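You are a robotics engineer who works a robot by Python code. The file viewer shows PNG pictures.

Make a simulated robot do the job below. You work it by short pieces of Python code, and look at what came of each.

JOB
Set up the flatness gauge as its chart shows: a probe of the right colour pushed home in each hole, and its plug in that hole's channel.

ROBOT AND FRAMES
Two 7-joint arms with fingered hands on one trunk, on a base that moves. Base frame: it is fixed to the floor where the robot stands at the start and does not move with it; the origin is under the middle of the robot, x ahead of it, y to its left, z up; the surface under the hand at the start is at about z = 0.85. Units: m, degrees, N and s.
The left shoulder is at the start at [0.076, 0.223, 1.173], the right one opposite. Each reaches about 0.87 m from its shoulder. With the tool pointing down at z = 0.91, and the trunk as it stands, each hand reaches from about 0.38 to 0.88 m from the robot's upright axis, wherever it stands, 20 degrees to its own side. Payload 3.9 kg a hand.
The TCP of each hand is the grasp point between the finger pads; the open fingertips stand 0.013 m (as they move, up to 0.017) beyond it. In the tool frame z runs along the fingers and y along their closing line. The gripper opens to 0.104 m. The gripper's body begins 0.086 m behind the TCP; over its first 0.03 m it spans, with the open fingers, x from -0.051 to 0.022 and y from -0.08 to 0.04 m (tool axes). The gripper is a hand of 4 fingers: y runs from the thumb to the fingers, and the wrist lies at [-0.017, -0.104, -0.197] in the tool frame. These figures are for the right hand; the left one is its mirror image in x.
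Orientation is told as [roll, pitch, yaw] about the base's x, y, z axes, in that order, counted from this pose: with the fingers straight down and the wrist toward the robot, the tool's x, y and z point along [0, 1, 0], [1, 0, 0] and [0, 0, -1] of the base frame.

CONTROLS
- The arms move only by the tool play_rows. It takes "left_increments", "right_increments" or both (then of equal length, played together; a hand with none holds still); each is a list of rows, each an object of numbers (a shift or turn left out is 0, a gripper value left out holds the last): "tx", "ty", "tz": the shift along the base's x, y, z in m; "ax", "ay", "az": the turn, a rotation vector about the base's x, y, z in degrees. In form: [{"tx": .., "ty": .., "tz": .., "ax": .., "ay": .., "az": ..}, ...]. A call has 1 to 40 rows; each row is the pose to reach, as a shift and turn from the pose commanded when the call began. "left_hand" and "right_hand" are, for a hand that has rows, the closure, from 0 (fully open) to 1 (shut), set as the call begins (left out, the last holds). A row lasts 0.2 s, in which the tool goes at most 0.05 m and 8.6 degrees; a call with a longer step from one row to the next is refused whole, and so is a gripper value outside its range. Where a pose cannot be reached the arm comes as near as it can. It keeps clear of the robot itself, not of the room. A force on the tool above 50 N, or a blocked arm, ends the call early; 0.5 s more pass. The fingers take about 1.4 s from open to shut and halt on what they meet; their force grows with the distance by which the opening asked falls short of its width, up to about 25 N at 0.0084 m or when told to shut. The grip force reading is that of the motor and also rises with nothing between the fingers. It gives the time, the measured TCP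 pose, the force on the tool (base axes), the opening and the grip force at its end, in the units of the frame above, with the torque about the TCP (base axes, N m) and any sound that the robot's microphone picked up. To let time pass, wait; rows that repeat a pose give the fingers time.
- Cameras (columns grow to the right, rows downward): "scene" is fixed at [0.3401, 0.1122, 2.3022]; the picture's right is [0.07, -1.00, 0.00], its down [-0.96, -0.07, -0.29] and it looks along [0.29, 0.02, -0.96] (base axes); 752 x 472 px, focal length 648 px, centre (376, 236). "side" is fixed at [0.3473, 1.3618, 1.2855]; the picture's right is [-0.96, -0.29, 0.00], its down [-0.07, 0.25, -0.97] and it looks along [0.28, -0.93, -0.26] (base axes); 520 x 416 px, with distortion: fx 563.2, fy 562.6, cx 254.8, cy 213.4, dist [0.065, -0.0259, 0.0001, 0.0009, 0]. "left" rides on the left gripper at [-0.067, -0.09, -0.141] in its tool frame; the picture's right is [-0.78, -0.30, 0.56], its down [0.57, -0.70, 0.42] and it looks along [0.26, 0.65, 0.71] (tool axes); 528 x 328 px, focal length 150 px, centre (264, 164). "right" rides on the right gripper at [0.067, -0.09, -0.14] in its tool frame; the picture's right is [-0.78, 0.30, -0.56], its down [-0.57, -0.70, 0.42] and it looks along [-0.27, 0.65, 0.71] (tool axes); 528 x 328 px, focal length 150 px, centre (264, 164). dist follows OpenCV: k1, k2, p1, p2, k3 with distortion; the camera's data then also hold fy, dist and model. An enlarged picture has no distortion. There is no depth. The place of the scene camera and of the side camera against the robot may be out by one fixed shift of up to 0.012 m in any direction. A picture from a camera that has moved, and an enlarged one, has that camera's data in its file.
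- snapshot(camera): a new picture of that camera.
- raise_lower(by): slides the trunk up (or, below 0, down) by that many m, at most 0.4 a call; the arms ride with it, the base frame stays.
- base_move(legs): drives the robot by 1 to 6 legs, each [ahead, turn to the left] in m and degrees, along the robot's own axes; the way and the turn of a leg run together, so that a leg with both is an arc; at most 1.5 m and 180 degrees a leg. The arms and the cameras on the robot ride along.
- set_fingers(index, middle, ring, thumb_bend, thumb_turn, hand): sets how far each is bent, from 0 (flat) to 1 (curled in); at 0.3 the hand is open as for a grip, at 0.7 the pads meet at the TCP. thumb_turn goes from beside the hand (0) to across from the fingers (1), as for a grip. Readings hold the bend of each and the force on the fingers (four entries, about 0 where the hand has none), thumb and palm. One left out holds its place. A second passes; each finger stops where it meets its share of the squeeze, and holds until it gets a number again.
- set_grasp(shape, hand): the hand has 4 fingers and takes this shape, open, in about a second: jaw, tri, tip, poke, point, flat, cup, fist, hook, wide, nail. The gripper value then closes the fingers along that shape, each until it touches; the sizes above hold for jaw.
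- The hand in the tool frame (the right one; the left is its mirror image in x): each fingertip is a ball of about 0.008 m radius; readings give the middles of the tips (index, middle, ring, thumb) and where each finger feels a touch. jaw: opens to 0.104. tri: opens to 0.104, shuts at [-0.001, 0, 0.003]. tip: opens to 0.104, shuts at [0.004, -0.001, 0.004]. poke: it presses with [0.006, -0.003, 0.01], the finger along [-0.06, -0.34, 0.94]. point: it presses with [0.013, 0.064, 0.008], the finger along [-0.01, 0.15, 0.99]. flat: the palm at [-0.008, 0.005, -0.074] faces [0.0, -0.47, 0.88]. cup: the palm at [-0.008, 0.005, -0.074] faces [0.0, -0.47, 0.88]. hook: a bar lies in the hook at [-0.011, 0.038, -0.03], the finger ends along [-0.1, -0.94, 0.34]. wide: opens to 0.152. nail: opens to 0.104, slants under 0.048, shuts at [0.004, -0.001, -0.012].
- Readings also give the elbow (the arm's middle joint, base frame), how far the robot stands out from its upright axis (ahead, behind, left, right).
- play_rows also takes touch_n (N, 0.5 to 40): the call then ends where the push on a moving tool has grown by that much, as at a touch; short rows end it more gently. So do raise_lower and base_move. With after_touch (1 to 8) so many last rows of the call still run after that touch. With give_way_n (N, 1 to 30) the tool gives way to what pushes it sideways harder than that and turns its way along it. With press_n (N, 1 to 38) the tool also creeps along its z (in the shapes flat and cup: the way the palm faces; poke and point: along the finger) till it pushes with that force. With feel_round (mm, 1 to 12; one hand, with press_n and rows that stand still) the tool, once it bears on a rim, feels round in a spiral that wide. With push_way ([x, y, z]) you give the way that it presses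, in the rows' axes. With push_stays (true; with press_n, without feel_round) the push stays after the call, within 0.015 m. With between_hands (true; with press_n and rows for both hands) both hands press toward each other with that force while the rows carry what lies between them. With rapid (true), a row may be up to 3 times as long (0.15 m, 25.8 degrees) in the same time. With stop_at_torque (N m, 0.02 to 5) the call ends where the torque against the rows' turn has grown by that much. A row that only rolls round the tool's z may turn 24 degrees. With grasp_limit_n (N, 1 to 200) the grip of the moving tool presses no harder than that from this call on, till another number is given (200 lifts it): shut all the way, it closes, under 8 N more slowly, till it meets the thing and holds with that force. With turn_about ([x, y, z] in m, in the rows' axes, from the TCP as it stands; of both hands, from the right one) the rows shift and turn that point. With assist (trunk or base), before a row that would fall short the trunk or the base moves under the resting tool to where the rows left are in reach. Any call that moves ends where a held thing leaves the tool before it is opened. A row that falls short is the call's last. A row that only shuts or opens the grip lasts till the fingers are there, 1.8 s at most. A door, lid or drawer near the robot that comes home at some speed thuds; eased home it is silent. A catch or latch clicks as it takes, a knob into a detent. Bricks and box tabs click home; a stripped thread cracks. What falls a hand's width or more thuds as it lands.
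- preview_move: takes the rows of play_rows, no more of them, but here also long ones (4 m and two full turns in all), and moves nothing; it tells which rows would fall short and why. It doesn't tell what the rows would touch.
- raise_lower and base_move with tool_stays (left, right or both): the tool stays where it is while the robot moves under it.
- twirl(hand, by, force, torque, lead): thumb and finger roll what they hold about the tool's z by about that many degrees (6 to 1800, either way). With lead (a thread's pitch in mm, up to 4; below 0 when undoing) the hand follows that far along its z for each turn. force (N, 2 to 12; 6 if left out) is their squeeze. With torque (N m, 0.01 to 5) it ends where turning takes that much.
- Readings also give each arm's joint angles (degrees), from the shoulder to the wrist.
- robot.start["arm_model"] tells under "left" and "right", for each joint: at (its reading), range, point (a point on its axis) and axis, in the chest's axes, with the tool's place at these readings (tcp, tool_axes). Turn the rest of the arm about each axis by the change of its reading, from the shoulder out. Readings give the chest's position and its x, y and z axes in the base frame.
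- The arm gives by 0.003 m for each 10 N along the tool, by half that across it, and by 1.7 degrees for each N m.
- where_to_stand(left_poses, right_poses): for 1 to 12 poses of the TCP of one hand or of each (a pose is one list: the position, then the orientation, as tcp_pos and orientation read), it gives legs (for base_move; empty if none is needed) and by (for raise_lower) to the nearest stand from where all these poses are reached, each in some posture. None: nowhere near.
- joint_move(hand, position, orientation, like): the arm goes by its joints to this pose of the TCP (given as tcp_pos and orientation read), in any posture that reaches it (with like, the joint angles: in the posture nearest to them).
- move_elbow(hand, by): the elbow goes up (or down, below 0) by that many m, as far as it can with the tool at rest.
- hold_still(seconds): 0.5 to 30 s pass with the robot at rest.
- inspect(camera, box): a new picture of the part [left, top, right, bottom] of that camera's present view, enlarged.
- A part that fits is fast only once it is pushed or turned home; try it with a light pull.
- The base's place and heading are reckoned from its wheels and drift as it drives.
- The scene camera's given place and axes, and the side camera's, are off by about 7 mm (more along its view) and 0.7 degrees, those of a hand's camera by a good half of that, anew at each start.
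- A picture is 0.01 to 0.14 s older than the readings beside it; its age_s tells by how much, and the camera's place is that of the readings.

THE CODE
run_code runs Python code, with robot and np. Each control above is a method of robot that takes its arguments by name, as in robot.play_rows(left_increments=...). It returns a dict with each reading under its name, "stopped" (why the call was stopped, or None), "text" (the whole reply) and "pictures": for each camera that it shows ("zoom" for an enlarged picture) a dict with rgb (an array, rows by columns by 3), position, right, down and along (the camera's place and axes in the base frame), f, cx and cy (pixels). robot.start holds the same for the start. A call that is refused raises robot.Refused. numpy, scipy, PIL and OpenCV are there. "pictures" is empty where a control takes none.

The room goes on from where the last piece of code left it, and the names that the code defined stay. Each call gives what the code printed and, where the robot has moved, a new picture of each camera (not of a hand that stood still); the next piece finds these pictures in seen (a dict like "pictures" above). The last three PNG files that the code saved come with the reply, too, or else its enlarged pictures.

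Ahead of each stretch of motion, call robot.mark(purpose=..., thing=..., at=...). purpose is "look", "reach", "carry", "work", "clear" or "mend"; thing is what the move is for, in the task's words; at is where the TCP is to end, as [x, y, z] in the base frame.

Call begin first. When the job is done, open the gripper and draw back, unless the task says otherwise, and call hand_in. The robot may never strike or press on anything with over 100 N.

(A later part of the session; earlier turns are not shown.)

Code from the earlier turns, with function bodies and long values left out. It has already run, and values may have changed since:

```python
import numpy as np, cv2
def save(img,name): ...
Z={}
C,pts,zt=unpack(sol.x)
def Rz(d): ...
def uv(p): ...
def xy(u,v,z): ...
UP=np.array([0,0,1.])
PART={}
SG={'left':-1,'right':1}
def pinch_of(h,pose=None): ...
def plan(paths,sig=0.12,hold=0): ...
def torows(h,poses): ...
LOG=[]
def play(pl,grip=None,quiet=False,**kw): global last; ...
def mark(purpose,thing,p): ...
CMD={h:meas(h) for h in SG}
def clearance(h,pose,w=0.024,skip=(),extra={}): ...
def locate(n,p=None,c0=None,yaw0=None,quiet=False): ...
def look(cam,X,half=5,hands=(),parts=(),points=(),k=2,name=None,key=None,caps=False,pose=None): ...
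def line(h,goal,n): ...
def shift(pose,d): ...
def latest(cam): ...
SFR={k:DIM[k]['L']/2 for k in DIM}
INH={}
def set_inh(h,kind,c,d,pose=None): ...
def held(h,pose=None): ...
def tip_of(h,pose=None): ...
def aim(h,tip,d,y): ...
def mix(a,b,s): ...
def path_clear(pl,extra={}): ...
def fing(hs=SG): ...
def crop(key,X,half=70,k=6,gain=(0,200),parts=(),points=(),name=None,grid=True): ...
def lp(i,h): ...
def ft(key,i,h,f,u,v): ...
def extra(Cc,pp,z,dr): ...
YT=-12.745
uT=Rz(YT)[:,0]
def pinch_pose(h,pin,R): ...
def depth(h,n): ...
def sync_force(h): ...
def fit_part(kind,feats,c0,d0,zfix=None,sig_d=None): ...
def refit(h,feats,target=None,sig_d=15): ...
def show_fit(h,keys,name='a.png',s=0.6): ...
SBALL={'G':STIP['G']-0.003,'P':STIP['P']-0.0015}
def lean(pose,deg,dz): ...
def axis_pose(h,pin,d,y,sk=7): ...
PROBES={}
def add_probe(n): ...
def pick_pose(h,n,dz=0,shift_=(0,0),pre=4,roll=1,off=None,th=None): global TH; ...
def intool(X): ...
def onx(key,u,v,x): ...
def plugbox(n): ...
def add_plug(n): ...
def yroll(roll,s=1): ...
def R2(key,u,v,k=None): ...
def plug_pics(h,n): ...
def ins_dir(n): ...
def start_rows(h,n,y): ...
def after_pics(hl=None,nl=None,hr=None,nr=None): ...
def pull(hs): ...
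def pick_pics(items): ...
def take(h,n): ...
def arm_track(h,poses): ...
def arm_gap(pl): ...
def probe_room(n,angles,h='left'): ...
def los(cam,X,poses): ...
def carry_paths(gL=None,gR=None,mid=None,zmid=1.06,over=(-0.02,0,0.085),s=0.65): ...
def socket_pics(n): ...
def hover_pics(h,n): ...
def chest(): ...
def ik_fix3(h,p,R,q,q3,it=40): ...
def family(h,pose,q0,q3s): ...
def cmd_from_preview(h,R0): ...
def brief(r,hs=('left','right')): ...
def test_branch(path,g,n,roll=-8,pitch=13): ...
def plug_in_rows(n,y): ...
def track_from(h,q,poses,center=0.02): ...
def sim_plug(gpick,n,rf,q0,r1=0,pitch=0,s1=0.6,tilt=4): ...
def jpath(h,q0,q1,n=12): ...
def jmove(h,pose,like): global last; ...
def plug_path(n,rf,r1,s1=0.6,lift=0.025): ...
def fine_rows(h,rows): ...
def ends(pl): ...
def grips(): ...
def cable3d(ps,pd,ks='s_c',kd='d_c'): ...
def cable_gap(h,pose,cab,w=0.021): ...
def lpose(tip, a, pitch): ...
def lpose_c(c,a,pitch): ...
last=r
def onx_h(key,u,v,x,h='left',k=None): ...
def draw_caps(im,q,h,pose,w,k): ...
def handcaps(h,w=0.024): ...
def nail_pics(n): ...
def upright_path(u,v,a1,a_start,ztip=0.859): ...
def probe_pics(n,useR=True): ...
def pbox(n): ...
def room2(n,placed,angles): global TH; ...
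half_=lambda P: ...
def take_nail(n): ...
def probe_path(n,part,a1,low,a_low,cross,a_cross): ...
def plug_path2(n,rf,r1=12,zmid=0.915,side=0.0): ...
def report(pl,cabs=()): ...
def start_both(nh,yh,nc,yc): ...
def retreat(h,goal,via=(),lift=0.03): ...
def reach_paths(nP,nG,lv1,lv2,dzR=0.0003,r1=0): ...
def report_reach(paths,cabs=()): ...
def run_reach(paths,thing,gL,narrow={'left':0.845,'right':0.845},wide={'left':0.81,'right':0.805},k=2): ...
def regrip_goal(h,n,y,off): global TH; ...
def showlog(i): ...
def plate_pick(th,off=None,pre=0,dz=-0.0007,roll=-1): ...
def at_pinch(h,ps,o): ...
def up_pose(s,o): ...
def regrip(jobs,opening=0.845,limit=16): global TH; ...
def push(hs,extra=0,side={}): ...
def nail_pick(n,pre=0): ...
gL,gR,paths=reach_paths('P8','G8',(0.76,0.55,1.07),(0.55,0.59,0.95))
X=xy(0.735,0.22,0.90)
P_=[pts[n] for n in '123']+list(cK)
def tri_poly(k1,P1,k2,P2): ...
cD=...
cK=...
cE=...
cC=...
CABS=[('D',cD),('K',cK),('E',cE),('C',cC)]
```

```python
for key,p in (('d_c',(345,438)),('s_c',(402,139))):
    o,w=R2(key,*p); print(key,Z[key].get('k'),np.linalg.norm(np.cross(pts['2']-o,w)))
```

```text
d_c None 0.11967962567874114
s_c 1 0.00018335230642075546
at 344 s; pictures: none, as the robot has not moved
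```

```python
Z['d_q']=Z['d_c']
cD=tri_poly('s_c',[(250,0),(272,50),(288,100),(298,160),(320,205),(355,265),(390,325),(430,400),(470,455)],'d_q',[(0,72),(100,155),(200,255),(300,340),(400,412),(500,468),(600,510),(750,537),(900,541),(1040,524)])
cK=tri_poly('s_c',[(202,0),(230,60),(275,115),(305,160),(335,210),(375,285),(410,355),(460,415),(515,468)],'d_q',[(0,242),(100,290),(200,340),(330,380),(450,428),(600,478),(750,510),(900,519),(1040,505)])
cE=tri_poly('s_c',[(194,0),(190,80),(181,140),(187,230),(194,330),(200,410),(222,468)],'d_q',[(10,262),(100,358),(200,455),(300,530),(450,615),(600,678),(750,718),(900,730),(1040,712)])
cC=tri_poly('s_c',[(0,65),(60,145),(130,245),(190,325),(280,405),(390,468)],'d_q',[(-100,230),(0,305),(100,372),(250,448),(400,512),(550,565),(700,587),(850,575),(960,548)])
for nm,c in (('D',cD),('K',cK),('E',cE),('C',cC)): print(nm,[np.round(uv(x),3).tolist() for x in c])
CABS=[('D',cD),('K',cK),('E',cE),('C',cC)]
for n in '123':
  for rf in (-25,-14,0,10):
    print(n,rf,[[ (nm,)+cable_gap('right',aim('right',pts[n]+uT*s,uT,yroll(rf)),c,0.01) for nm,c in CABS[:3]] for s in (-0.008,0.0115,0.03)])
```

```text
D [[0.791, 0.286, 0.961], [0.78, 0.274, 0.943], [0.768, 0.264, 0.928], [0.752, 0.255, 0.913], [0.741, 0.243, 0.901], [0.726, 0.225, 0.887], [0.71, 0.207, 0.878], [0.687, 0.185, 0.871], [0.671, 0.165, 0.868]]
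K [[0.792, 0.304, 0.943], [0.777, 0.289, 0.931], [0.764, 0.268, 0.919], [0.753, 0.253, 0.911], [0.74, 0.238, 0.901], [0.72, 0.216, 0.888], [0.7, 0.196, 0.88], [0.684, 0.173, 0.874], [0.671, 0.148, 0.869]]
E [[0.794, 0.308, 0.937], [0.77, 0.302, 0.915], [0.751, 0.3, 0.902], [0.723, 0.29, 0.884], [0.69, 0.278, 0.868], [0.662, 0.268, 0.861], [0.644, 0.254, 0.856]]
C [[0.746, 0.368, 0.947], [0.729, 0.341, 0.926], [0.706, 0.307, 0.904], [0.686, 0.279, 0.889], [0.668, 0.238, 0.878], [0.657, 0.193, 0.872]]
1 -25 [[('D', 3, 'ttip'), ('K', 7, 'ttip'), ('E', 20, 'itip')], [('D', -8, 'ttip'), ('K', -5, 'ttip'), ('E', 23, 'idip')], [('D', -1, 'tip_ip'), ('K', -3, 'idip'), ('E', 23, 'idip')]]
1 -14 [[('D', 2, 'ttip'), ('K', 6, 'ttip'), ('E', 18, 'itip')], [('D', -8, 'ttip'), ('K', -5, 'ttip'), ('E', 19, 'idip')], [('D', -2, 'tip_ip'), ('K', -5, 'tip_ip'), ('E', 19, 'idip')]]
1 0 [[('D', 2, 'ttip'), ('K', 5, 'ttip'), ('E', 16, 'idip')], [('D', -7, 'ttip'), ('K', -6, 'ttip'), ('E', 13, 'idip')], [('D', -2, 'tip_ip'), ('K', -6, 'tip_ip'), ('E', 14, 'idx')]]
1 10 [[('D', 3, 'ttip'), ('K', 4, 'ttip'), ('E', 12, 'idip')], [('D', -7, 'ttip'), ('K', -5, 'ttip'), ('E', 9, 'idip')], [('D', -2, 'tip_ip'), ('K', -5, 'tip_ip'), ('E', 8, 'idx')]]
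2 -25 [[('D', 1, 'itip'), ('K', 1, 'ttip'), ('E', 50, 'idip')], [('D', 1, 'itip'), ('K', -3, 'itip'), ('E', 52, 'idip')], [('D', 5, 'idip'), ('K', 1, 'idip'), ('E', 54, 'idip')]]
2 -14 [[('D', 0, 'itip'), ('K', 1, 'itip'), ('E', 46, 'idip')], [('D', -2, 'itip'), ('K', -5, 'itip'), ('E', 47, 'idip')], [('D', 1, 'idip'), ('K', -2, 'idip'), ('E', 50, 'idip')]]
2 0 [[('D', -1, 'itip'), ('K', 2, 'itip'), ('E', 40, 'idip')], [('D', -6, 'itip'), ('K', -5, 'itip'), ('E', 42, 'idx')], [('D', -4, 'idx'), ('K', -6, 'idx'), ('E', 40, 'idx')]]
2 10 [[('D', -1, 'itip'), ('K', 3, 'itip'), ('E', 37, 'idip')], [('D', -6, 'itip'), ('K', -2, 'itip'), ('E', 34, 'idx')], [('D', -6, 'idx'), ('K', -5, 'idx'), ('E', 32, 'idx')]]
3 -25 [[('D', 17, 'itip'), ('K', 12, 'itip'), ('E', 79, 'idip')], [('D', 23, 'idip'), ('K', 18, 'idip'), ('E', 82, 'idip')], [('D', 30, 'idip'), ('K', 25, 'idip'), ('E', 86, 'idip')]]
3 -14 [[('D', 14, 'itip'), ('K', 10, 'itip'), ('E', 74, 'idip')], [('D', 19, 'idip'), ('K', 13, 'idip'), ('E', 78, 'idip')], [('D', 26, 'idip'), ('K', 22, 'idip'), ('E', 80, 'idx')]]
3 0 [[('D', 11, 'itip'), ('K', 6, 'itip'), ('E', 68, 'idx')], [('D', 13, 'idip'), ('K', 8, 'idip'), ('E', 68, 'idx')], [('D', 20, 'idx'), ('K', 16, 'idx'), ('E', 69, 'idx')]]
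3 10 [[('D', 8, 'idip'), ('K', 3, 'idip'), ('E', 60, 'idx')], [('D', 9, 'idip'), ('K', 4, 'idip'), ('E', 60, 'idx')], [('D', 12, 'idx'), ('K', 8, 'idx'), ('E', 62, 'idx')]]
at 344 s; pictures: none, as the robot has not moved
```

```python
for a_ in (10,20,30,40):
    yF=Rz(a_)@uT; g=aim('left',pts['F']+UP*0.008,-UP,yF)
    print(a_,clearance('left',aim('left',pts['F']-UP*0.022,-UP,yF),0.009,extra=PROBES),[los(cam,pts['F']+UP*0.012,{'left':g})['left'] for cam in ('side','scene')])
aF=30; yF=Rz(aF)@uT; y2=yroll(-20)
gL,pL=probe_path('F','P8',aF,(0.58,0.575),25,(0.72,0.585),30)
gR,pR=plug_path2('2',-20,r1=12,zmid=0.925)
pl=plan({'left':pL,'right':pR})
report(pl,CABS)
print(np.round(track_from('left',last['left_joint angles'],fine_rows('left',pl['left']),0.0)[::12]).astype(int))
print(np.round(track_from('right',last['right_joint angles'],fine_rows('right',pl['right']),0.0)[::12]).astype(int))
for cam in ('side','scene'): print(cam,los(cam,pts['2']-uT*0.01,{'left':gL,'right':gR}),los(cam,pts['F']+UP*0.012,{'left':gL,'right':gR}))
print([min(cable_gap('right',ps,c,0.01)[0] for nm,c in CABS) for ps in pl['right']])
```

```text
10 {'plate': (11, 'mr')} [(25, 'mr'), (7, 'ttip')]
20 {'plate': (11, 'mr')} [(22, 'mr'), (3, 'tip_ip')]
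30 {'plate': (11, 'mr')} [(20, 'mr'), (-2, 'tip_ip')]
40 {'plate': (11, 'mr')} [(17, 'mr'), (-6, 'tip_ip')]
left 35 rows; least clearance {'table': (0, 'tip_ip', 0), 'tip-table': (7, '', 0), 'tip-plate': (8, '', 34)}
right 35 rows; least clearance {'table': (11, 'idip', 0), 'tip-table': (7, '', 0), 'tip-box': (8, '', 33)}
axis gap between arms min 0.353 at row 0 {'left': 'err 0.0000 margin 13', 'right': 'err 0.0000 margin 21'}
max distance between cable ends 0.593
right wrist [ 14  39 -47  96 -16   1  20   0] [ 19  34 -47  85 -15   7  18   0] max q5 step 2
[[0.482, 0.642, 0.857], [0.49, 0.64, 0.866], [0.507, 0.63, 0.872], [0.526, 0.616, 0.876], [0.548, 0.597, 0.88], [0.574, 0.578, 0.885], [0.612, 0.577, 0.938], [0.662, 0.581, 0.994], [0.73, 0.585, 1.017], [0.792, 0.585, 1.01], [0.811, 0.585, 0.967], [0.811, 0.585, 0.939]]
[[0.485, -0.1, 0.857], [0.485, -0.099, 0.878], [0.514, -0.07, 0.893], [0.551, -0.03, 0.9], [0.586, 0.01, 0.908], [0.621, 0.053, 0.916], [0.653, 0.095, 0.921], [0.681, 0.135, 0.917], [0.707, 0.175, 0.914], [0.732, 0.214, 0.911], [0.755, 0.221, 0.895], [0.769, 0.221, 0.89]]
dist [0.59, 0.59, 0.56, 0.53, 0.5, 0.47, 0.45, 0.45, 0.44, 0.43, 0.41, 0.4]
left D (280, 'tip_ip'); left K (265, 'tip_ip'); left E (263, 'tip_ip'); left C (205, 'tip_ip'); right D (1, 'itip'); right K (-2, 'ttip'); right E (48, 'idip'); right C (31, 'tip_ip'); 
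[[   5   59  -68  118  -31 -101   77    0]
 [  -1   68  -49  131   -9  -88   85    0]
 [ -17   74  -22  133   14  -58  101    0]
 [ -20   69   -9  129   26  -41  109    0]
 [  11   72  -18  117   43  -53  107    0]
 [  29   59  -31   94   42  -50   99    0]]
[[-18  32 -38 114 -52 -83  48   0]
 [-16  34 -38 121 -49 -82  41   0]
 [ -9  39 -43 123 -41 -68  32   0]
 [  1  43 -45 122 -25 -51  21   0]
 [  7  43 -45 109 -20 -20  22   0]
 [ 16  37 -47  90 -15   4  19   0]]
side {'left': (19, 'fore'), 'right': (22, 'itip')} {'left': (20, 'mr'), 'right': (796, 'upper')}
scene {'left': (336, 'cam'), 'right': (13, 'mr')} {'left': (-2, 'tip_ip'), 'right': (332, 'idx')}
[206, 207, 209, 212, 210, 200, 190, 180, 168, 156, 145, 134, 125, 116, 106, 96, 85, 75, 67, 60, 56, 51, 45, 42, 37, 32, 27, 22, 15, 6, 0, -2, -1, 1, 1]
at 344 s; pictures: none, as the robot has not moved
```

```python
for i in range(96,105): print(i,LOG[i][1]['right_joint angles'],LOG[i][1]['chest position'])
for n in '21':
  for rf in (-30,-20,-10,0,10,20):
    gR,pR=plug_path2(n,rf,r1=12,zmid=0.925); p_=plan({'right':pR})['right']
    TH=45; rg=axis_pose('right',pts[n]-uT*0.0385,uT,yroll(rf))
    T1=track_from('right',last['right_joint angles'],fine_rows('right',p_),0.0)
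    T2=track_from('right',T1[-1][:7],[mix(gR,rg,s) for s in np.linspace(0,1,8)]+[shift(rg,uT*s) for s in np.linspace(0,0.027,6)],0.0)
    print(n,rf,np.round(T1[-1]).astype(int),'step',np.abs(np.diff(T1[:,4])).max().round(),np.round(T2[7]).astype(int),np.round(T2[-1]).astype(int),clearance('right',shift(rg,uT*0.02),0.012,extra=PROBES))
```

```text
96 [7.2, 27.5, -51.8, 99.8, -40.9, -97.3, 52.2] [0.1522, 0.2453, 1.2699]
97 [27.5, 50.5, -58.7, 90.9, -15.4, -1.9, 23.0] [0.1526, 0.2451, 1.2714]
98 [36.2, 52.2, -66.4, 87.0, -10.3, 1.0, 26.4] [0.1521, 0.2453, 1.2709]
99 [27.9, 47.6, -57.9, 88.7, -15.5, -5.3, 23.2] [0.1524, 0.2451, 1.2709]
100 [27.9, 47.6, -57.9, 88.8, -15.5, -5.4, 23.2] [0.1524, 0.2454, 1.2709]
101 [32.3, 45.7, -60.0, 83.2, -13.2, -3.3, 23.4] [0.1484, 0.2466, 1.2718]
102 [30.9, 45.8, -58.9, 84.4, -14.0, -3.8, 22.9] [0.1501, 0.2444, 1.2722]
103 [31.0, 46.1, -59.0, 84.8, -14.0, -4.0, 23.1] [0.1533, 0.2457, 1.2706]
104 [30.8, 51.3, -60.1, 92.8, -13.2, -7.5, 25.0] [0.1517, 0.2451, 1.2705]
2 -30 [ 14  26 -37  78 -25  19  26   0] step 2.0 [ 15  24 -37  76 -24  15  27   0] [ 20  23 -37  69 -23  17  26   0] {'box': (10, 'mr'), 'table': (20, 'cam'), 'rl4': (13, 'thumb')}
2 -20 [ 19  34 -47  85 -15   7  19   0] step 2.0 [ 20  32 -46  83 -15   4  18   0] [ 25  30 -47  76 -13   6  19   0] {'box': (10, 'itip'), 'rl4': (19, 'thumb')}
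2 -10 [ 24  39 -54  91  -3  -5   7   0] step 2.0 [ 24  36 -52  88  -4  -8   7   0] [ 29  34 -54  82  -2  -6   7   0] {'box': (10, 'itip')}
2 0 [ 27  40 -57  95   5 -17  -5   0] step 2.0 [ 27  36 -54  92   3 -20  -5   0] [ 31  34 -56  86   6 -17  -5   0] {'box': (10, 'itip')}
2 10 [ 29  37 -56  97   9 -29 -17   0] step 3.0 [ 28  33 -54  93   5 -30 -15   0] [ 32  32 -55  88   9 -28 -16   0] {'box': (9, 'mr')}
2 20 [ 29  33 -55  97   9 -40 -25   0] step 3.0 [ 29  30 -54  93   5 -40 -23   0] [ 33  28 -54  87   8 -38 -24   0] {'box': (7, 'mr')}
1 -30 [ 15  22 -38  77 -28  17  26   0] step 2.0 [ 16  20 -37  75 -27  13  26   0] [ 21  18 -37  68 -26  15  26   0] {'box': (10, 'itip'), 'table': (20, 'cam')}
1 -20 [ 20  30 -48  84 -17   4  19   0] step 2.0 [ 21  27 -47  81 -17   1  18   0] [ 25  25 -47  75 -15   3  19   0] {'box': (10, 'itip')}
1 -10 [ 25  35 -55  89  -6  -8   7   0] step 2.0 [ 25  31 -53  86  -7 -11   7   0] [ 30  29 -54  80  -4  -8   7   0] {'box': (10, 'itip')}
1 0 [ 28  35 -57  93   3 -20  -5   0] step 2.0 [ 28  31 -55  90   0 -22  -4   0] [ 32  29 -56  84   3 -20  -5   0] {'box': (10, 'itip')}
1 10 [ 30  32 -57  95   7 -32 -16   0] step 3.0 [ 29  28 -55  91   3 -33 -14   0] [ 33  27 -55  85   6 -30 -15   0] {'box': (9, 'mr')}
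1 20 [ 31  28 -56  94   6 -42 -24   0] step 3.0 [ 31  25 -55  90   2 -42 -22   0] [ 35  23 -55  84   5 -40 -23   0] {'box': (7, 'mr')}
at 344 s; pictures: none, as the robot has not moved
```

```python
def probe_path(n,part,a1,low,a_low,cross,a_cross,zs=(0.985,1.019,1.008)):
    a0=CMD['left']; p0=uv(pinch_of('left')[0]); a_s=PART[part][1]-YT-90; g=aim('left',pts[n]+UP*0.008,-UP,Rz(a1)@uT)
    wp=[shift(a0,UP*0.006)+(0.03,)]
    for s in (0.25,0.5,0.75,1.0):
        ps=lpose(xy(0,0,0.866+0.02*s),a_s+(a_low-a_s)*s,90*s); o=pinch_of('left',ps)[0]
        t=p0[:2]+(np.array(low)-p0[:2])*s; wp.append(shift(ps,xy(t[0],t[1],o[2])-o)+(0.13,34))
    H_=uv(pts[n]); m=(np.array(low)+np.array(cross))/2
    wp+=[lpose(xy(m[0]-0.01,m[1],zs[0]),(a_low+a_cross)/2,90)+(0.14,30),lpose(xy(cross[0],cross[1],zs[1]),a_cross,90)+(0.13,30),lpose(xy(H_[0]-0.003,H_[1],zs[2]),a1,90)+(0.11,30)]
    if zs[2]>0.99: wp+=[shift(g,UP*0.04)+(0.1,)]
    return g,wp+[shift(g,UP*0.012)+(0.08,),g+(0.04,)]
aF=18; yF=Rz(aF)@uT; y2=yroll(-23)
gL,pL=probe_path('F','P8',aF,(0.60,0.575),16,(0.74,0.585),18,zs=(0.932,0.965,0.962))
gR,pR=plug_path2('2',-23,r1=14,zmid=0.925)
pl=plan({'left':pL,'right':pR})
report(pl,CABS)
for cam in ('side','scene'): print(cam,los(cam,pts['2']-uT*0.01,{'left':gL,'right':gR}),los(cam,pts['F']+UP*0.012,{'left':gL,'right':gR}))
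pv=robot.preview_move(left_increments=torows('left',pl['left']),right_increments=torows('right',pl['right']))['text']; print(pv[:200])
if pv.startswith('every row'):
    mark('carry','yellow probe to hole F and its plug to channel 2',gL[0])
    play(pl); grips(); socket_pics('2')
```

```text
left 29 rows; least clearance {'table': (0, 'tip_ip', 0), 'tip-table': (8, '', 0), 'tip-plate': (8, '', 28)}
right 29 rows; least clearance {'table': (11, 'idip', 0), 'tip-table': (7, '', 0), 'tip-box': (8, '', 28)}
axis gap between arms min 0.353 at row 0 {'left': 'err 0.0000 margin 14', 'right': 'err 0.0000 margin 21'}
max distance between cable ends 0.593
right wrist [ 12  38 -44  97 -17   1  21   0] [ 18  33 -45  83 -15  10  19   0] max q5 step 2
[[0.482, 0.642, 0.857], [0.494, 0.639, 0.866], [0.518, 0.629, 0.872], [0.543, 0.614, 0.877], [0.57, 0.595, 0.881], [0.602, 0.575, 0.889], [0.665, 0.58, 0.933], [0.734, 0.584, 0.961], [0.799, 0.585, 0.961], [0.811, 0.585, 0.939]]
[[0.485, -0.1, 0.857], [0.489, -0.096, 0.884], [0.532, -0.051, 0.896], [0.576, -0.001, 0.906], [0.619, 0.051, 0.915], [0.658, 0.102, 0.919], [0.691, 0.149, 0.915], [0.721, 0.197, 0.912], [0.75, 0.221, 0.899], [0.769, 0.221, 0.89]]
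dist [0.59, 0.59, 0.55, 0.51, 0.47, 0.44, 0.42, 0.41, 0.41, 0.4]
left D (286, 'tip_ip'); left K (271, 'tip_ip'); left E (269, 'tip_ip'); left C (210, 'tip_ip'); right D (1, 'itip'); right K (-2, 'ttip'); right E (49, 'idip'); right C (30, 'tip_ip'); 
side {'left': (21, 'fore'), 'right': (23, 'itip')} {'left': (23, 'mr'), 'right': (787, 'upper')}
scene {'left': (353, 'cam'), 'right': (14, 'mr')} {'left': (4, 'tip_ip'), 'right': (333, 'idx')}
every row is in reach
left fingertips at the last pose, as now bent (base frame): [[0.931, 0.394, 0.995], [0.908, 0.433, 1.017], [0.899, 0.449, 1.01], [0.906, 0.393, 0.995]]
right fingertips at the la
t 350.4 | stop: - | []
  left pinch [0.8091 0.5882 0.9949] err [-1.2  1.2  0.5] 0.2° F [-0.2  0.3 -0.6] w 0.0084 ff [3.7 0.  0.  3.7] q [ 31  60 -35  87  57 -40  78]
  right pinch [0.7252 0.2204 0.8909] err [ 1.   0.8 -1.5] 0.1° F [-0.4  0.1  0.6] w 0.0086 ff [7.8 0.1 0.  7.9] q [ 17  32 -44  82 -16  10  19]
left w 0.0084 [3.7 3.7] contacts d,y,n [1.9 5.3 2. ] [-0.1 -8.6  2.1]
right w 0.0086 [7.8 7.9] contacts d,y,n [-0.   5.  -2.1] [-0.8 -7.7 -0.6]
at 350 s; pictures: scene, right, left, side, a.png, b.png, c.png
```

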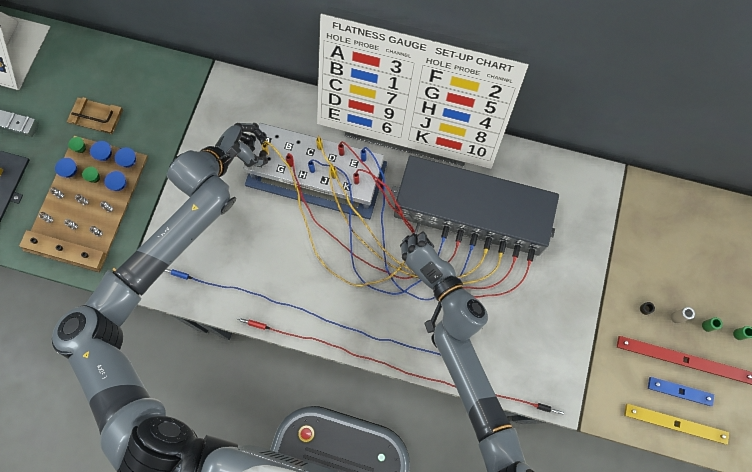

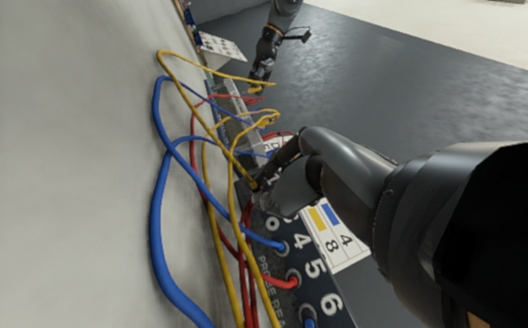

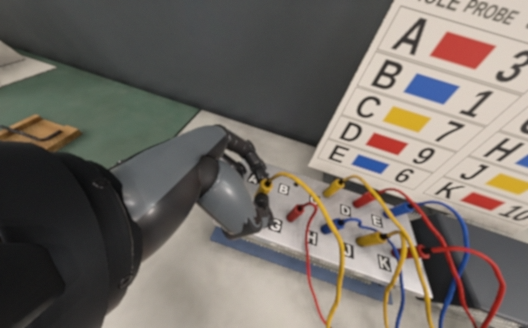

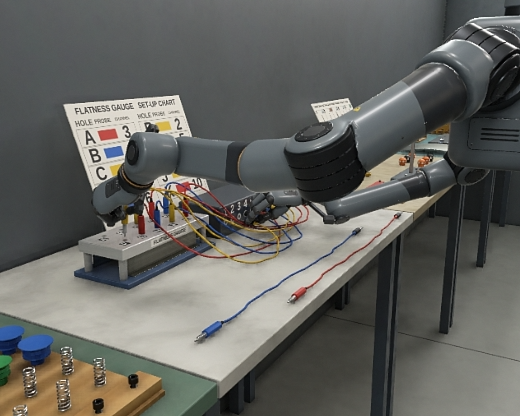

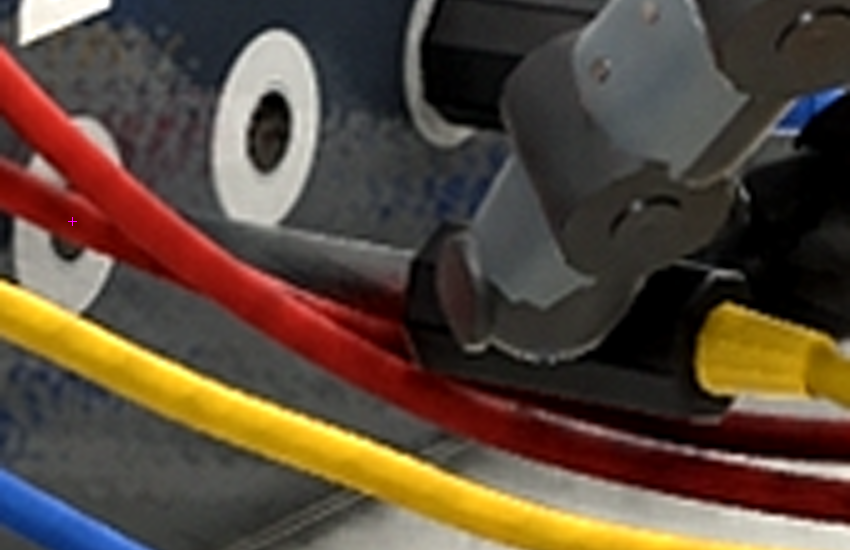

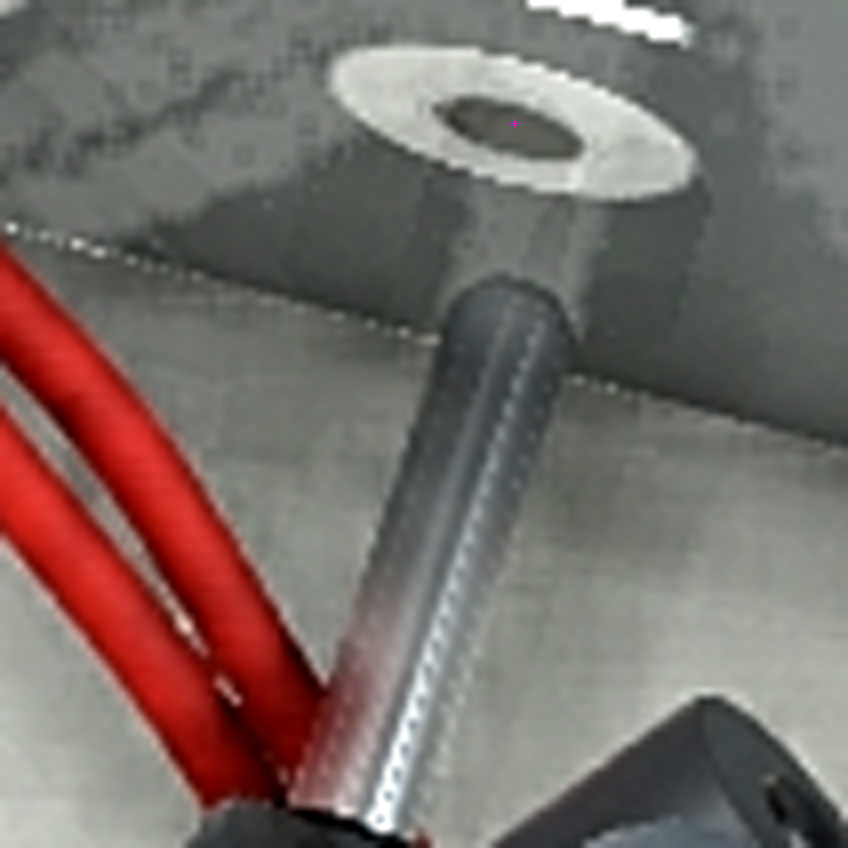

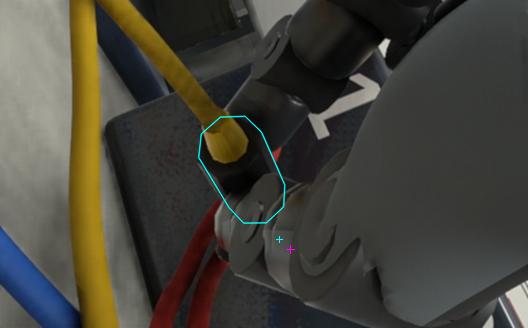

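```python
refit('right',[('s_kc',505,338,SBALL['G']),('s_kc',360,790,None),('d_kc',200,248,None),('d_kc',400,281,None),('d_kc',710,346,-SFR['G']),('r_k',229,144,-SFR['G'])],'2')
probe_pics('F')
```

```text
res mm [0.2 0.1 0.2 0.3 0.2 0.9]
right in hand: c [ 3.8 -1.1 -4.5] d(deg y,n) [1.6 2. ]
dir uv [57.2 -2.5  1.1] tip-target mm [-7.4 -2.4 -1.1]
left-camera rows start at 656
at 350 s; pictures: a.png, b.png, c.png
```

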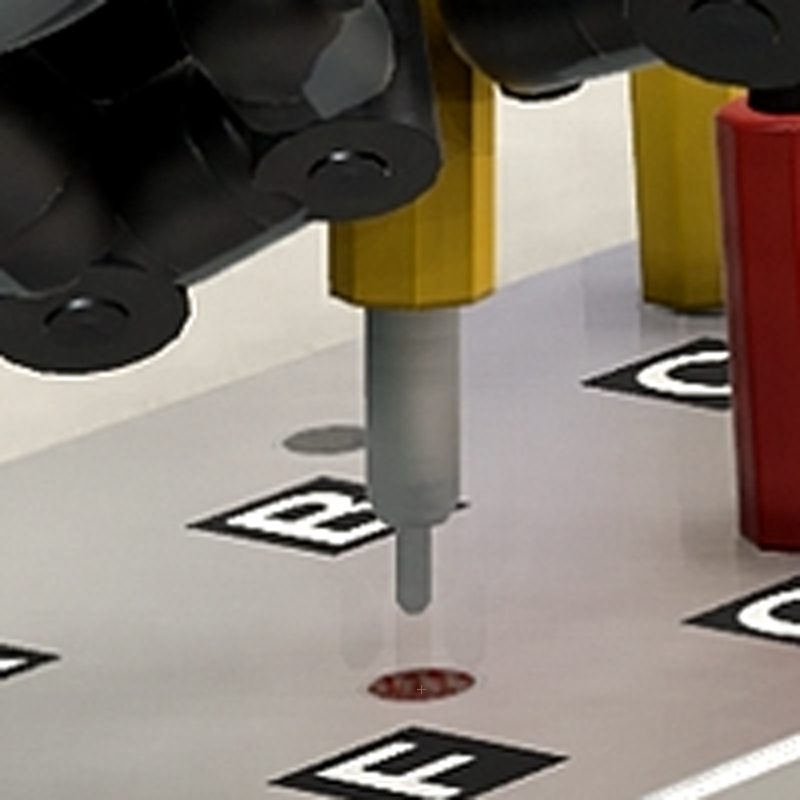

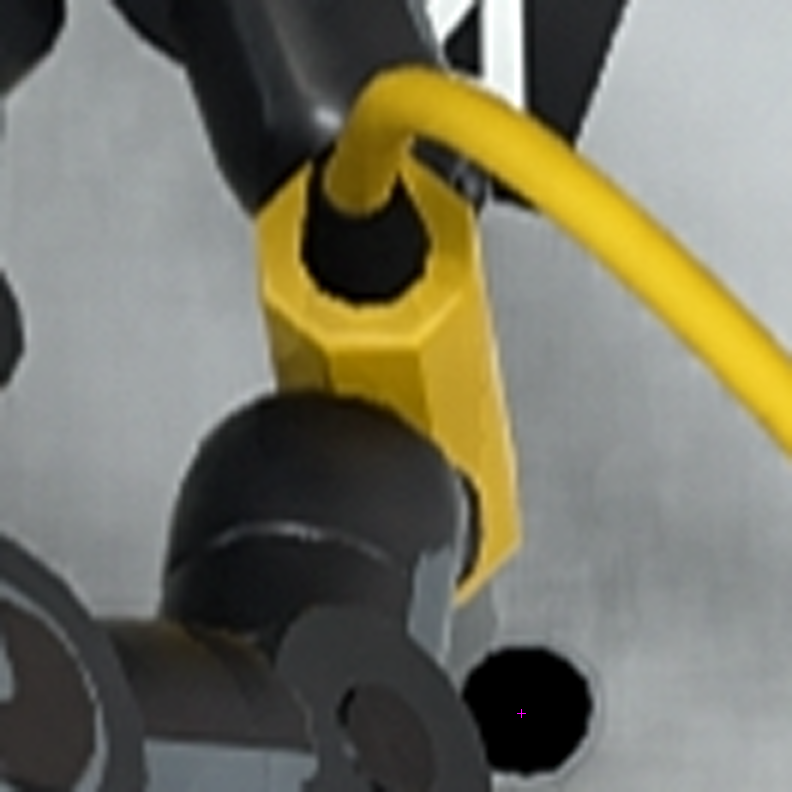

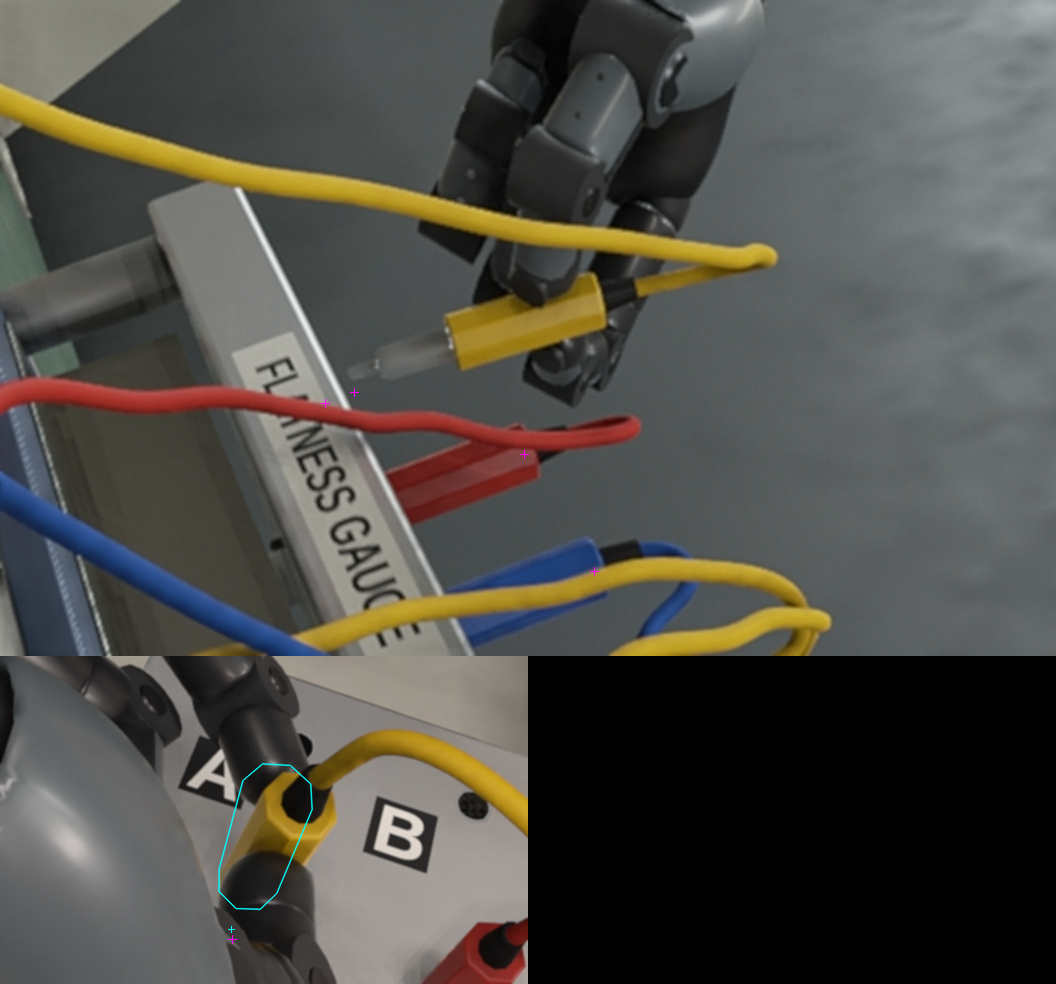

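```python
refit('left',[('d_hc',413,600,SBALL['P']),('d_hc',413,300,SFR['P']),('s_hc',362,252,-SFR['P']),('s_hc',407,532,None),('l_h',300,151,-SFR['P']),('r_h',349,374.5,None),('r_h',616,294.5,None)],'F')
def start_both(nh,yh,nc,yc,deep=0.020):
    g0=aim('left',pts[nh]+UP*0.002,-UP,yh); ss=[0.003,0.006,0.009]+list(np.linspace(0.009,deep+0.002,5)[1:])+[deep+0.002]
    L=line('left',g0,3)+[g0]+[shift(g0,-UP*s) for s in ss]
    return {'left':L,'right':start_rows('right',nc,yc)}
pl=start_both('F',yF,'2',y2,deep=0.020)
report(pl)
```

```text
res mm [0.5 0.6 0.1 0.1 0.7 0.  0.3]
left in hand: c [ 8.9 -2.4  2.3] d(deg y,n) [ 0.7 -5.3]
dir uv [ -1.    5.3 -57. ] tip-target mm [-3.   3.4  7.3]
left 12 rows; least clearance {'tip-plate': (-11, '', 7), 'tip-under': (1, '', 10), 'plate': (9, 'mr', 10)}
right 12 rows; least clearance {'tip-box': (-12, '', 10)}
axis gap between arms min 0.376 at row 10 {'left': 'err 0.0000 margin 58', 'right': 'err 0.0000 margin 56'}
max distance between cable ends 0.398
right wrist [ 18  33 -45  82 -16  11  20   0] [ 23  34 -48  78 -14  14  22   0] max q5 step 0
[[0.809, 0.587, 0.936], [0.811, 0.585, 0.932], [0.811, 0.585, 0.923], [0.811, 0.585, 0.913]]
[[0.772, 0.219, 0.889], [0.776, 0.221, 0.89], [0.781, 0.221, 0.89], [0.788, 0.221, 0.89]]
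dist [0.4, 0.4, 0.39, 0.39]
at 350 s; pictures: none, as the robot has not moved
```

```python
mark('work','start the yellow probe into hole F and its plug into channel 2',pl['left'][-1][0])
play(pl,touch_n=5)
grips()
after_pics('left','F','right','2')
```

```text
t 353.4 | stop: - | []
  left pinch [0.8129 0.5894 0.9697] err [0.5 0.5 2.6] 0.2° F [-0.7  0.2  3.4] w 0.0082 ff [5.5 0.1 0.  5.3] q [ 30  57 -35  82  64 -35  72]
  right pinch [0.7419 0.2202 0.895 ] err [-1.3  0.2  0.7] 0.2° F [-2.5 -0.   0.2] w 0.008 ff [7.3 0.  0.  7.7] q [ 23  34 -48  78 -14  14  22]
left w 0.0082 [5.5 5.3] contacts d,y,n [3.7 5.  3.1] [ 1.8 -8.8  1.3]
right w 0.008 [7.3 7.7] contacts d,y,n [-0.4  4.5 -1.5] [-0.4 -7.4 -0.6]
at 353 s; pictures: scene, right, left, side, a.png
```

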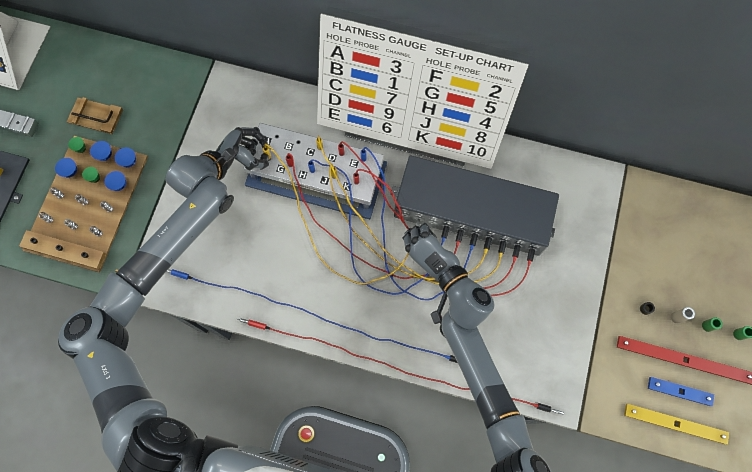

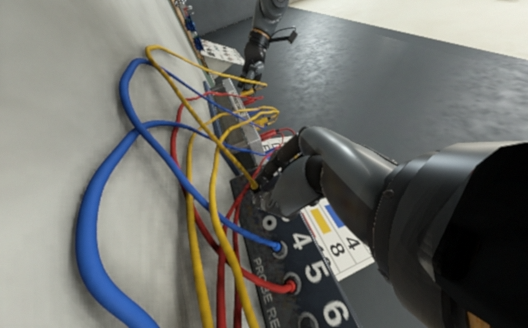

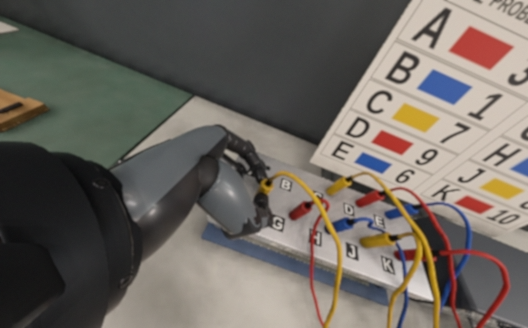

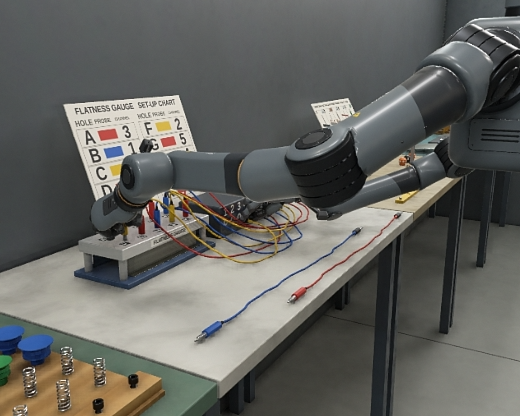

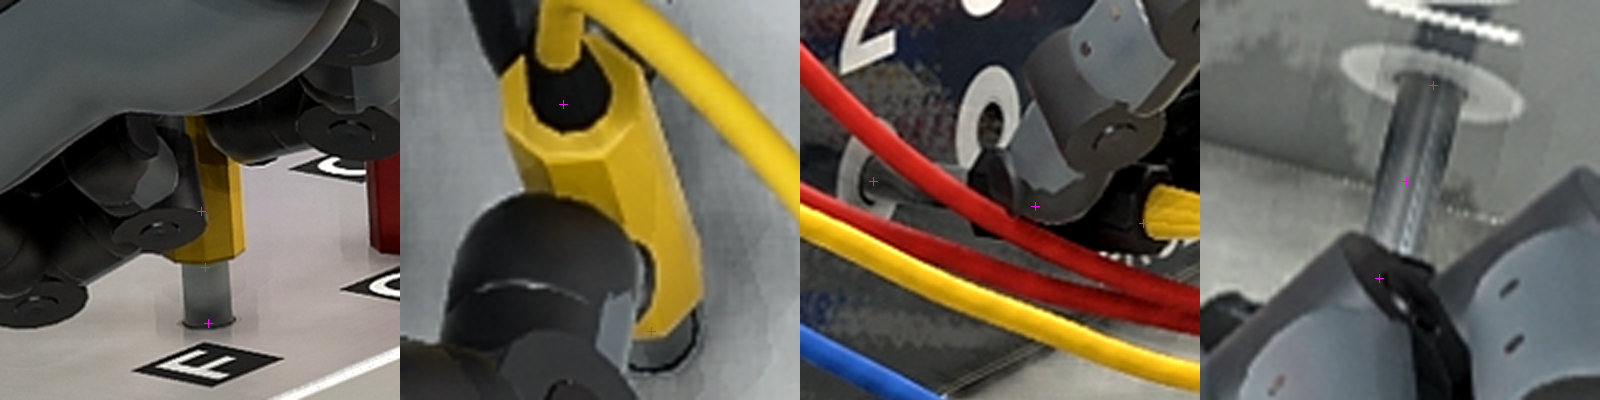

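```python
k_,c_,d_=INH['left']; INH['left']=(k_,c_-d_*0.0024,d_)
offL=0.0003*np.cross(UP,yF)+0.0003*yF; offR=xy(0,0.0003,-0.0003)
a,d1,g1=regrip_goal('left','F',yF,offL); b,d2,g2=regrip_goal('right','2',y2,offR); print(g1,g2)
print(clearance('left',shift(a,-UP*(g1+0.003)),0.01,extra=PROBES),clearance('right',shift(b,uT*(g2+0.004)),0.01,extra=PROBES))
mark('work','firm grip on the yellow probe in F and its plug in channel 2',a[0])
regrip({'left':('F',yF,offL),'right':('2',y2,offR)},limit=7)
grips(); showlog(len(LOG)-1)
after_pics('left','F','right','2')
def hand_pics():
    save(np.hstack([look(h,[pinch_of(h)[0]],20,hands=[h],k=1) for h in SG]),'b.png')
hand_pics()
```

```text
0.011399999999999941 0.017500000000000026
{'plate': (8, 'mr')} {'box': (8, 'itip'), 'rl4': (17, 'thumb')}
127 t 355.7 pinch [0.8113 0.5862 0.9705] w 0.0169 ff 0.0 0.0 F [0.2 0.2 0.3] touch None tips [-0.0094, 0.0152, -0.0116] [0.0001, -0.0166, -0.014] 
t 357.8 | stop: - | []
  left pinch [0.8113 0.586  0.9705] err [ 0.1  0.5 -0.1] 0.2° F [1.2 0.4 2.5] w 0.0104 ff [6.6 0.  0.  5.2] q [ 38  58 -40  81  59 -50  76]
  right pinch [0.7399 0.222  0.8887] err [ 0.5  1.  -0.6] 0.1° F [-1.4 -0.3 -0.4] w 0.0082 ff [7.3 0.  0.1 7.7] q [ 18  29 -44  81 -16   7  19]
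left w 0.0104 [6.6 5.2] contacts d,y,n [5.4 7.2 3. ] [-1.7 -7.5 -0.1]
right w 0.0082 [7.3 7.7] contacts d,y,n [-1.1  7.5  0.7] [ 0.3 -6.3  2.3]
128 t 357.8 pinch [0.8113 0.586  0.9705] w 0.0104 ff 6.6 5.2 F [0.7 0.4 0.5] touch [[0.8181, 0.5858, 0.9639], [0.8044, 0.5836, 0.973]] tips [-0.0073, 0.0121, -0.012] [-0.0003, -0.0138, -0.0133]
at 358 s; pictures: scene, right, left, side, a.png, b.png
```

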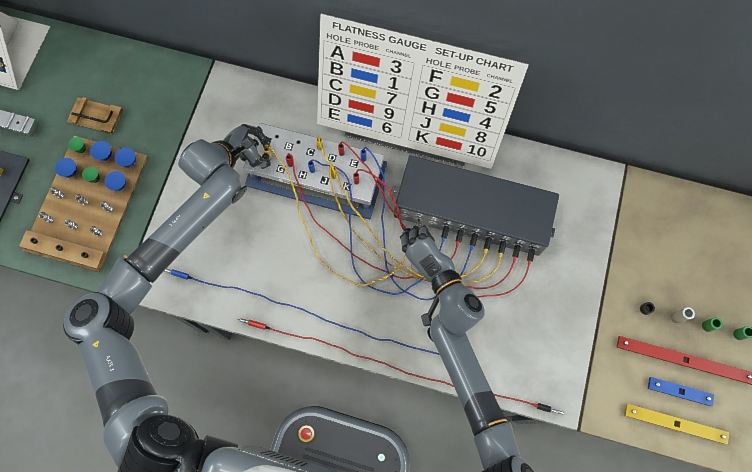

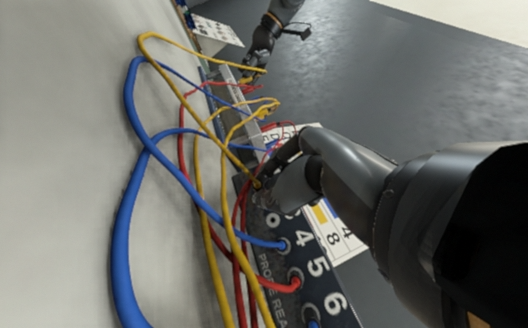

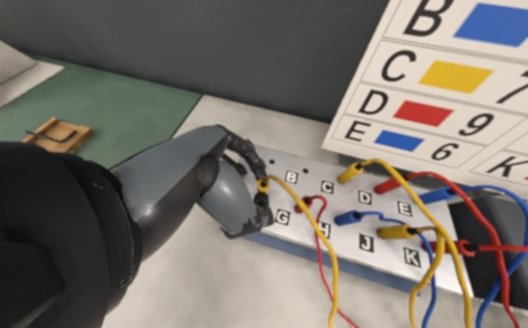

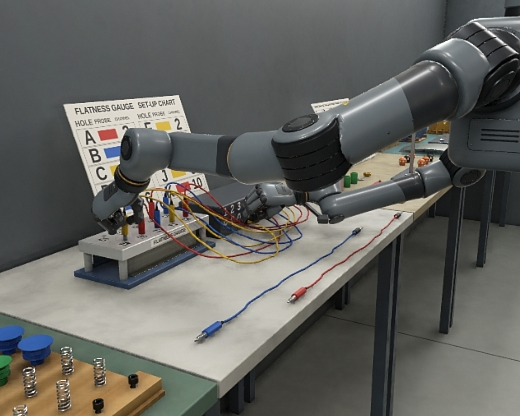

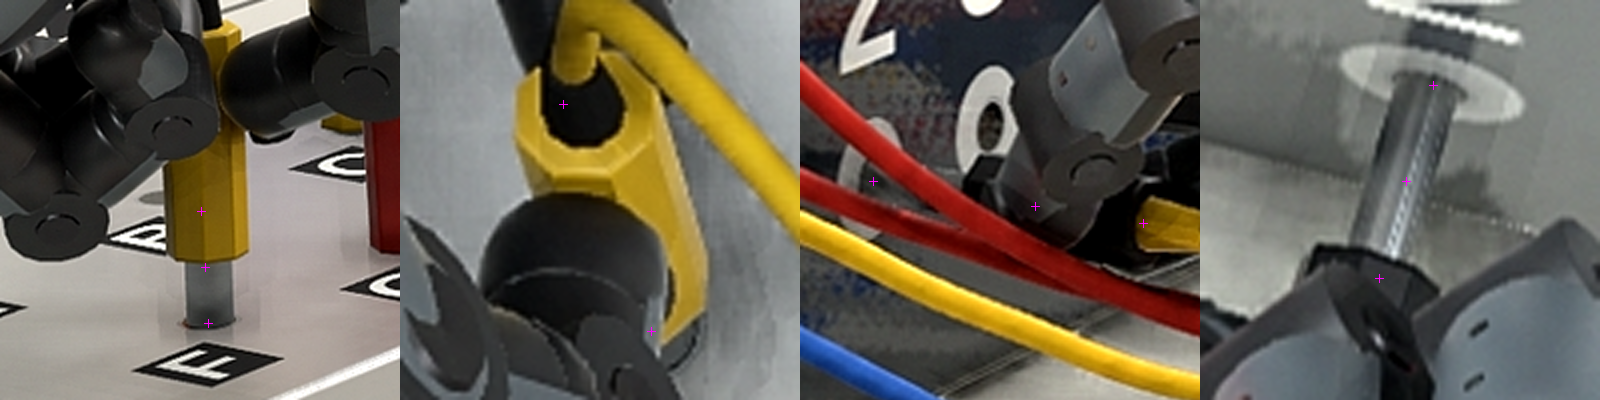

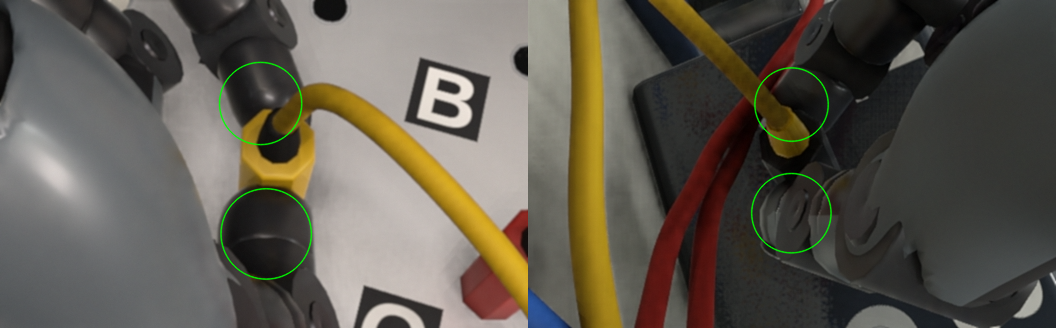

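```python
mark('work','push the yellow probe home in F and its plug home in channel 2',shift(CMD['left'],-UP*0.02)[0])
push(['left','right'],extra={'left':0.0015,'right':0.0},side={'right':xy(0,-0.0007,0.0007),'left':xy(0.0003,0.0003,0)})
grips()
after_pics('left','F','right','2')
```

```text
t 360.6 | stop: - | ['heard: snap, snap']
  left pinch [0.8106 0.5867 0.9582] err [-0.6  0.9  8. ] 0.8° F [ 3.9  0.7 10.1] w 0.0099 ff [19.8  0.   0.  16.1] q [ 37  56 -41  79  58 -48  75]
  right pinch [0.7602 0.2206 0.8889] err [-6.7  0.3 -1.1] 0.3° F [-12.8  -0.4  -0.1] w 0.0061 ff [15.9  0.   0.  17.8] q [ 23  28 -45  75 -14   9  20]
left w 0.0099 [19.8 16.1] contacts d,y,n [5.7 6.9 2.5] [-1.  -7.9 -0.1]
right w 0.0061 [15.9 17.8] contacts d,y,n [ 0.1  7.1 -0.8] [ 0.3 -5.6  1. ]
at 361 s; pictures: scene, right, left, side, a.png
```

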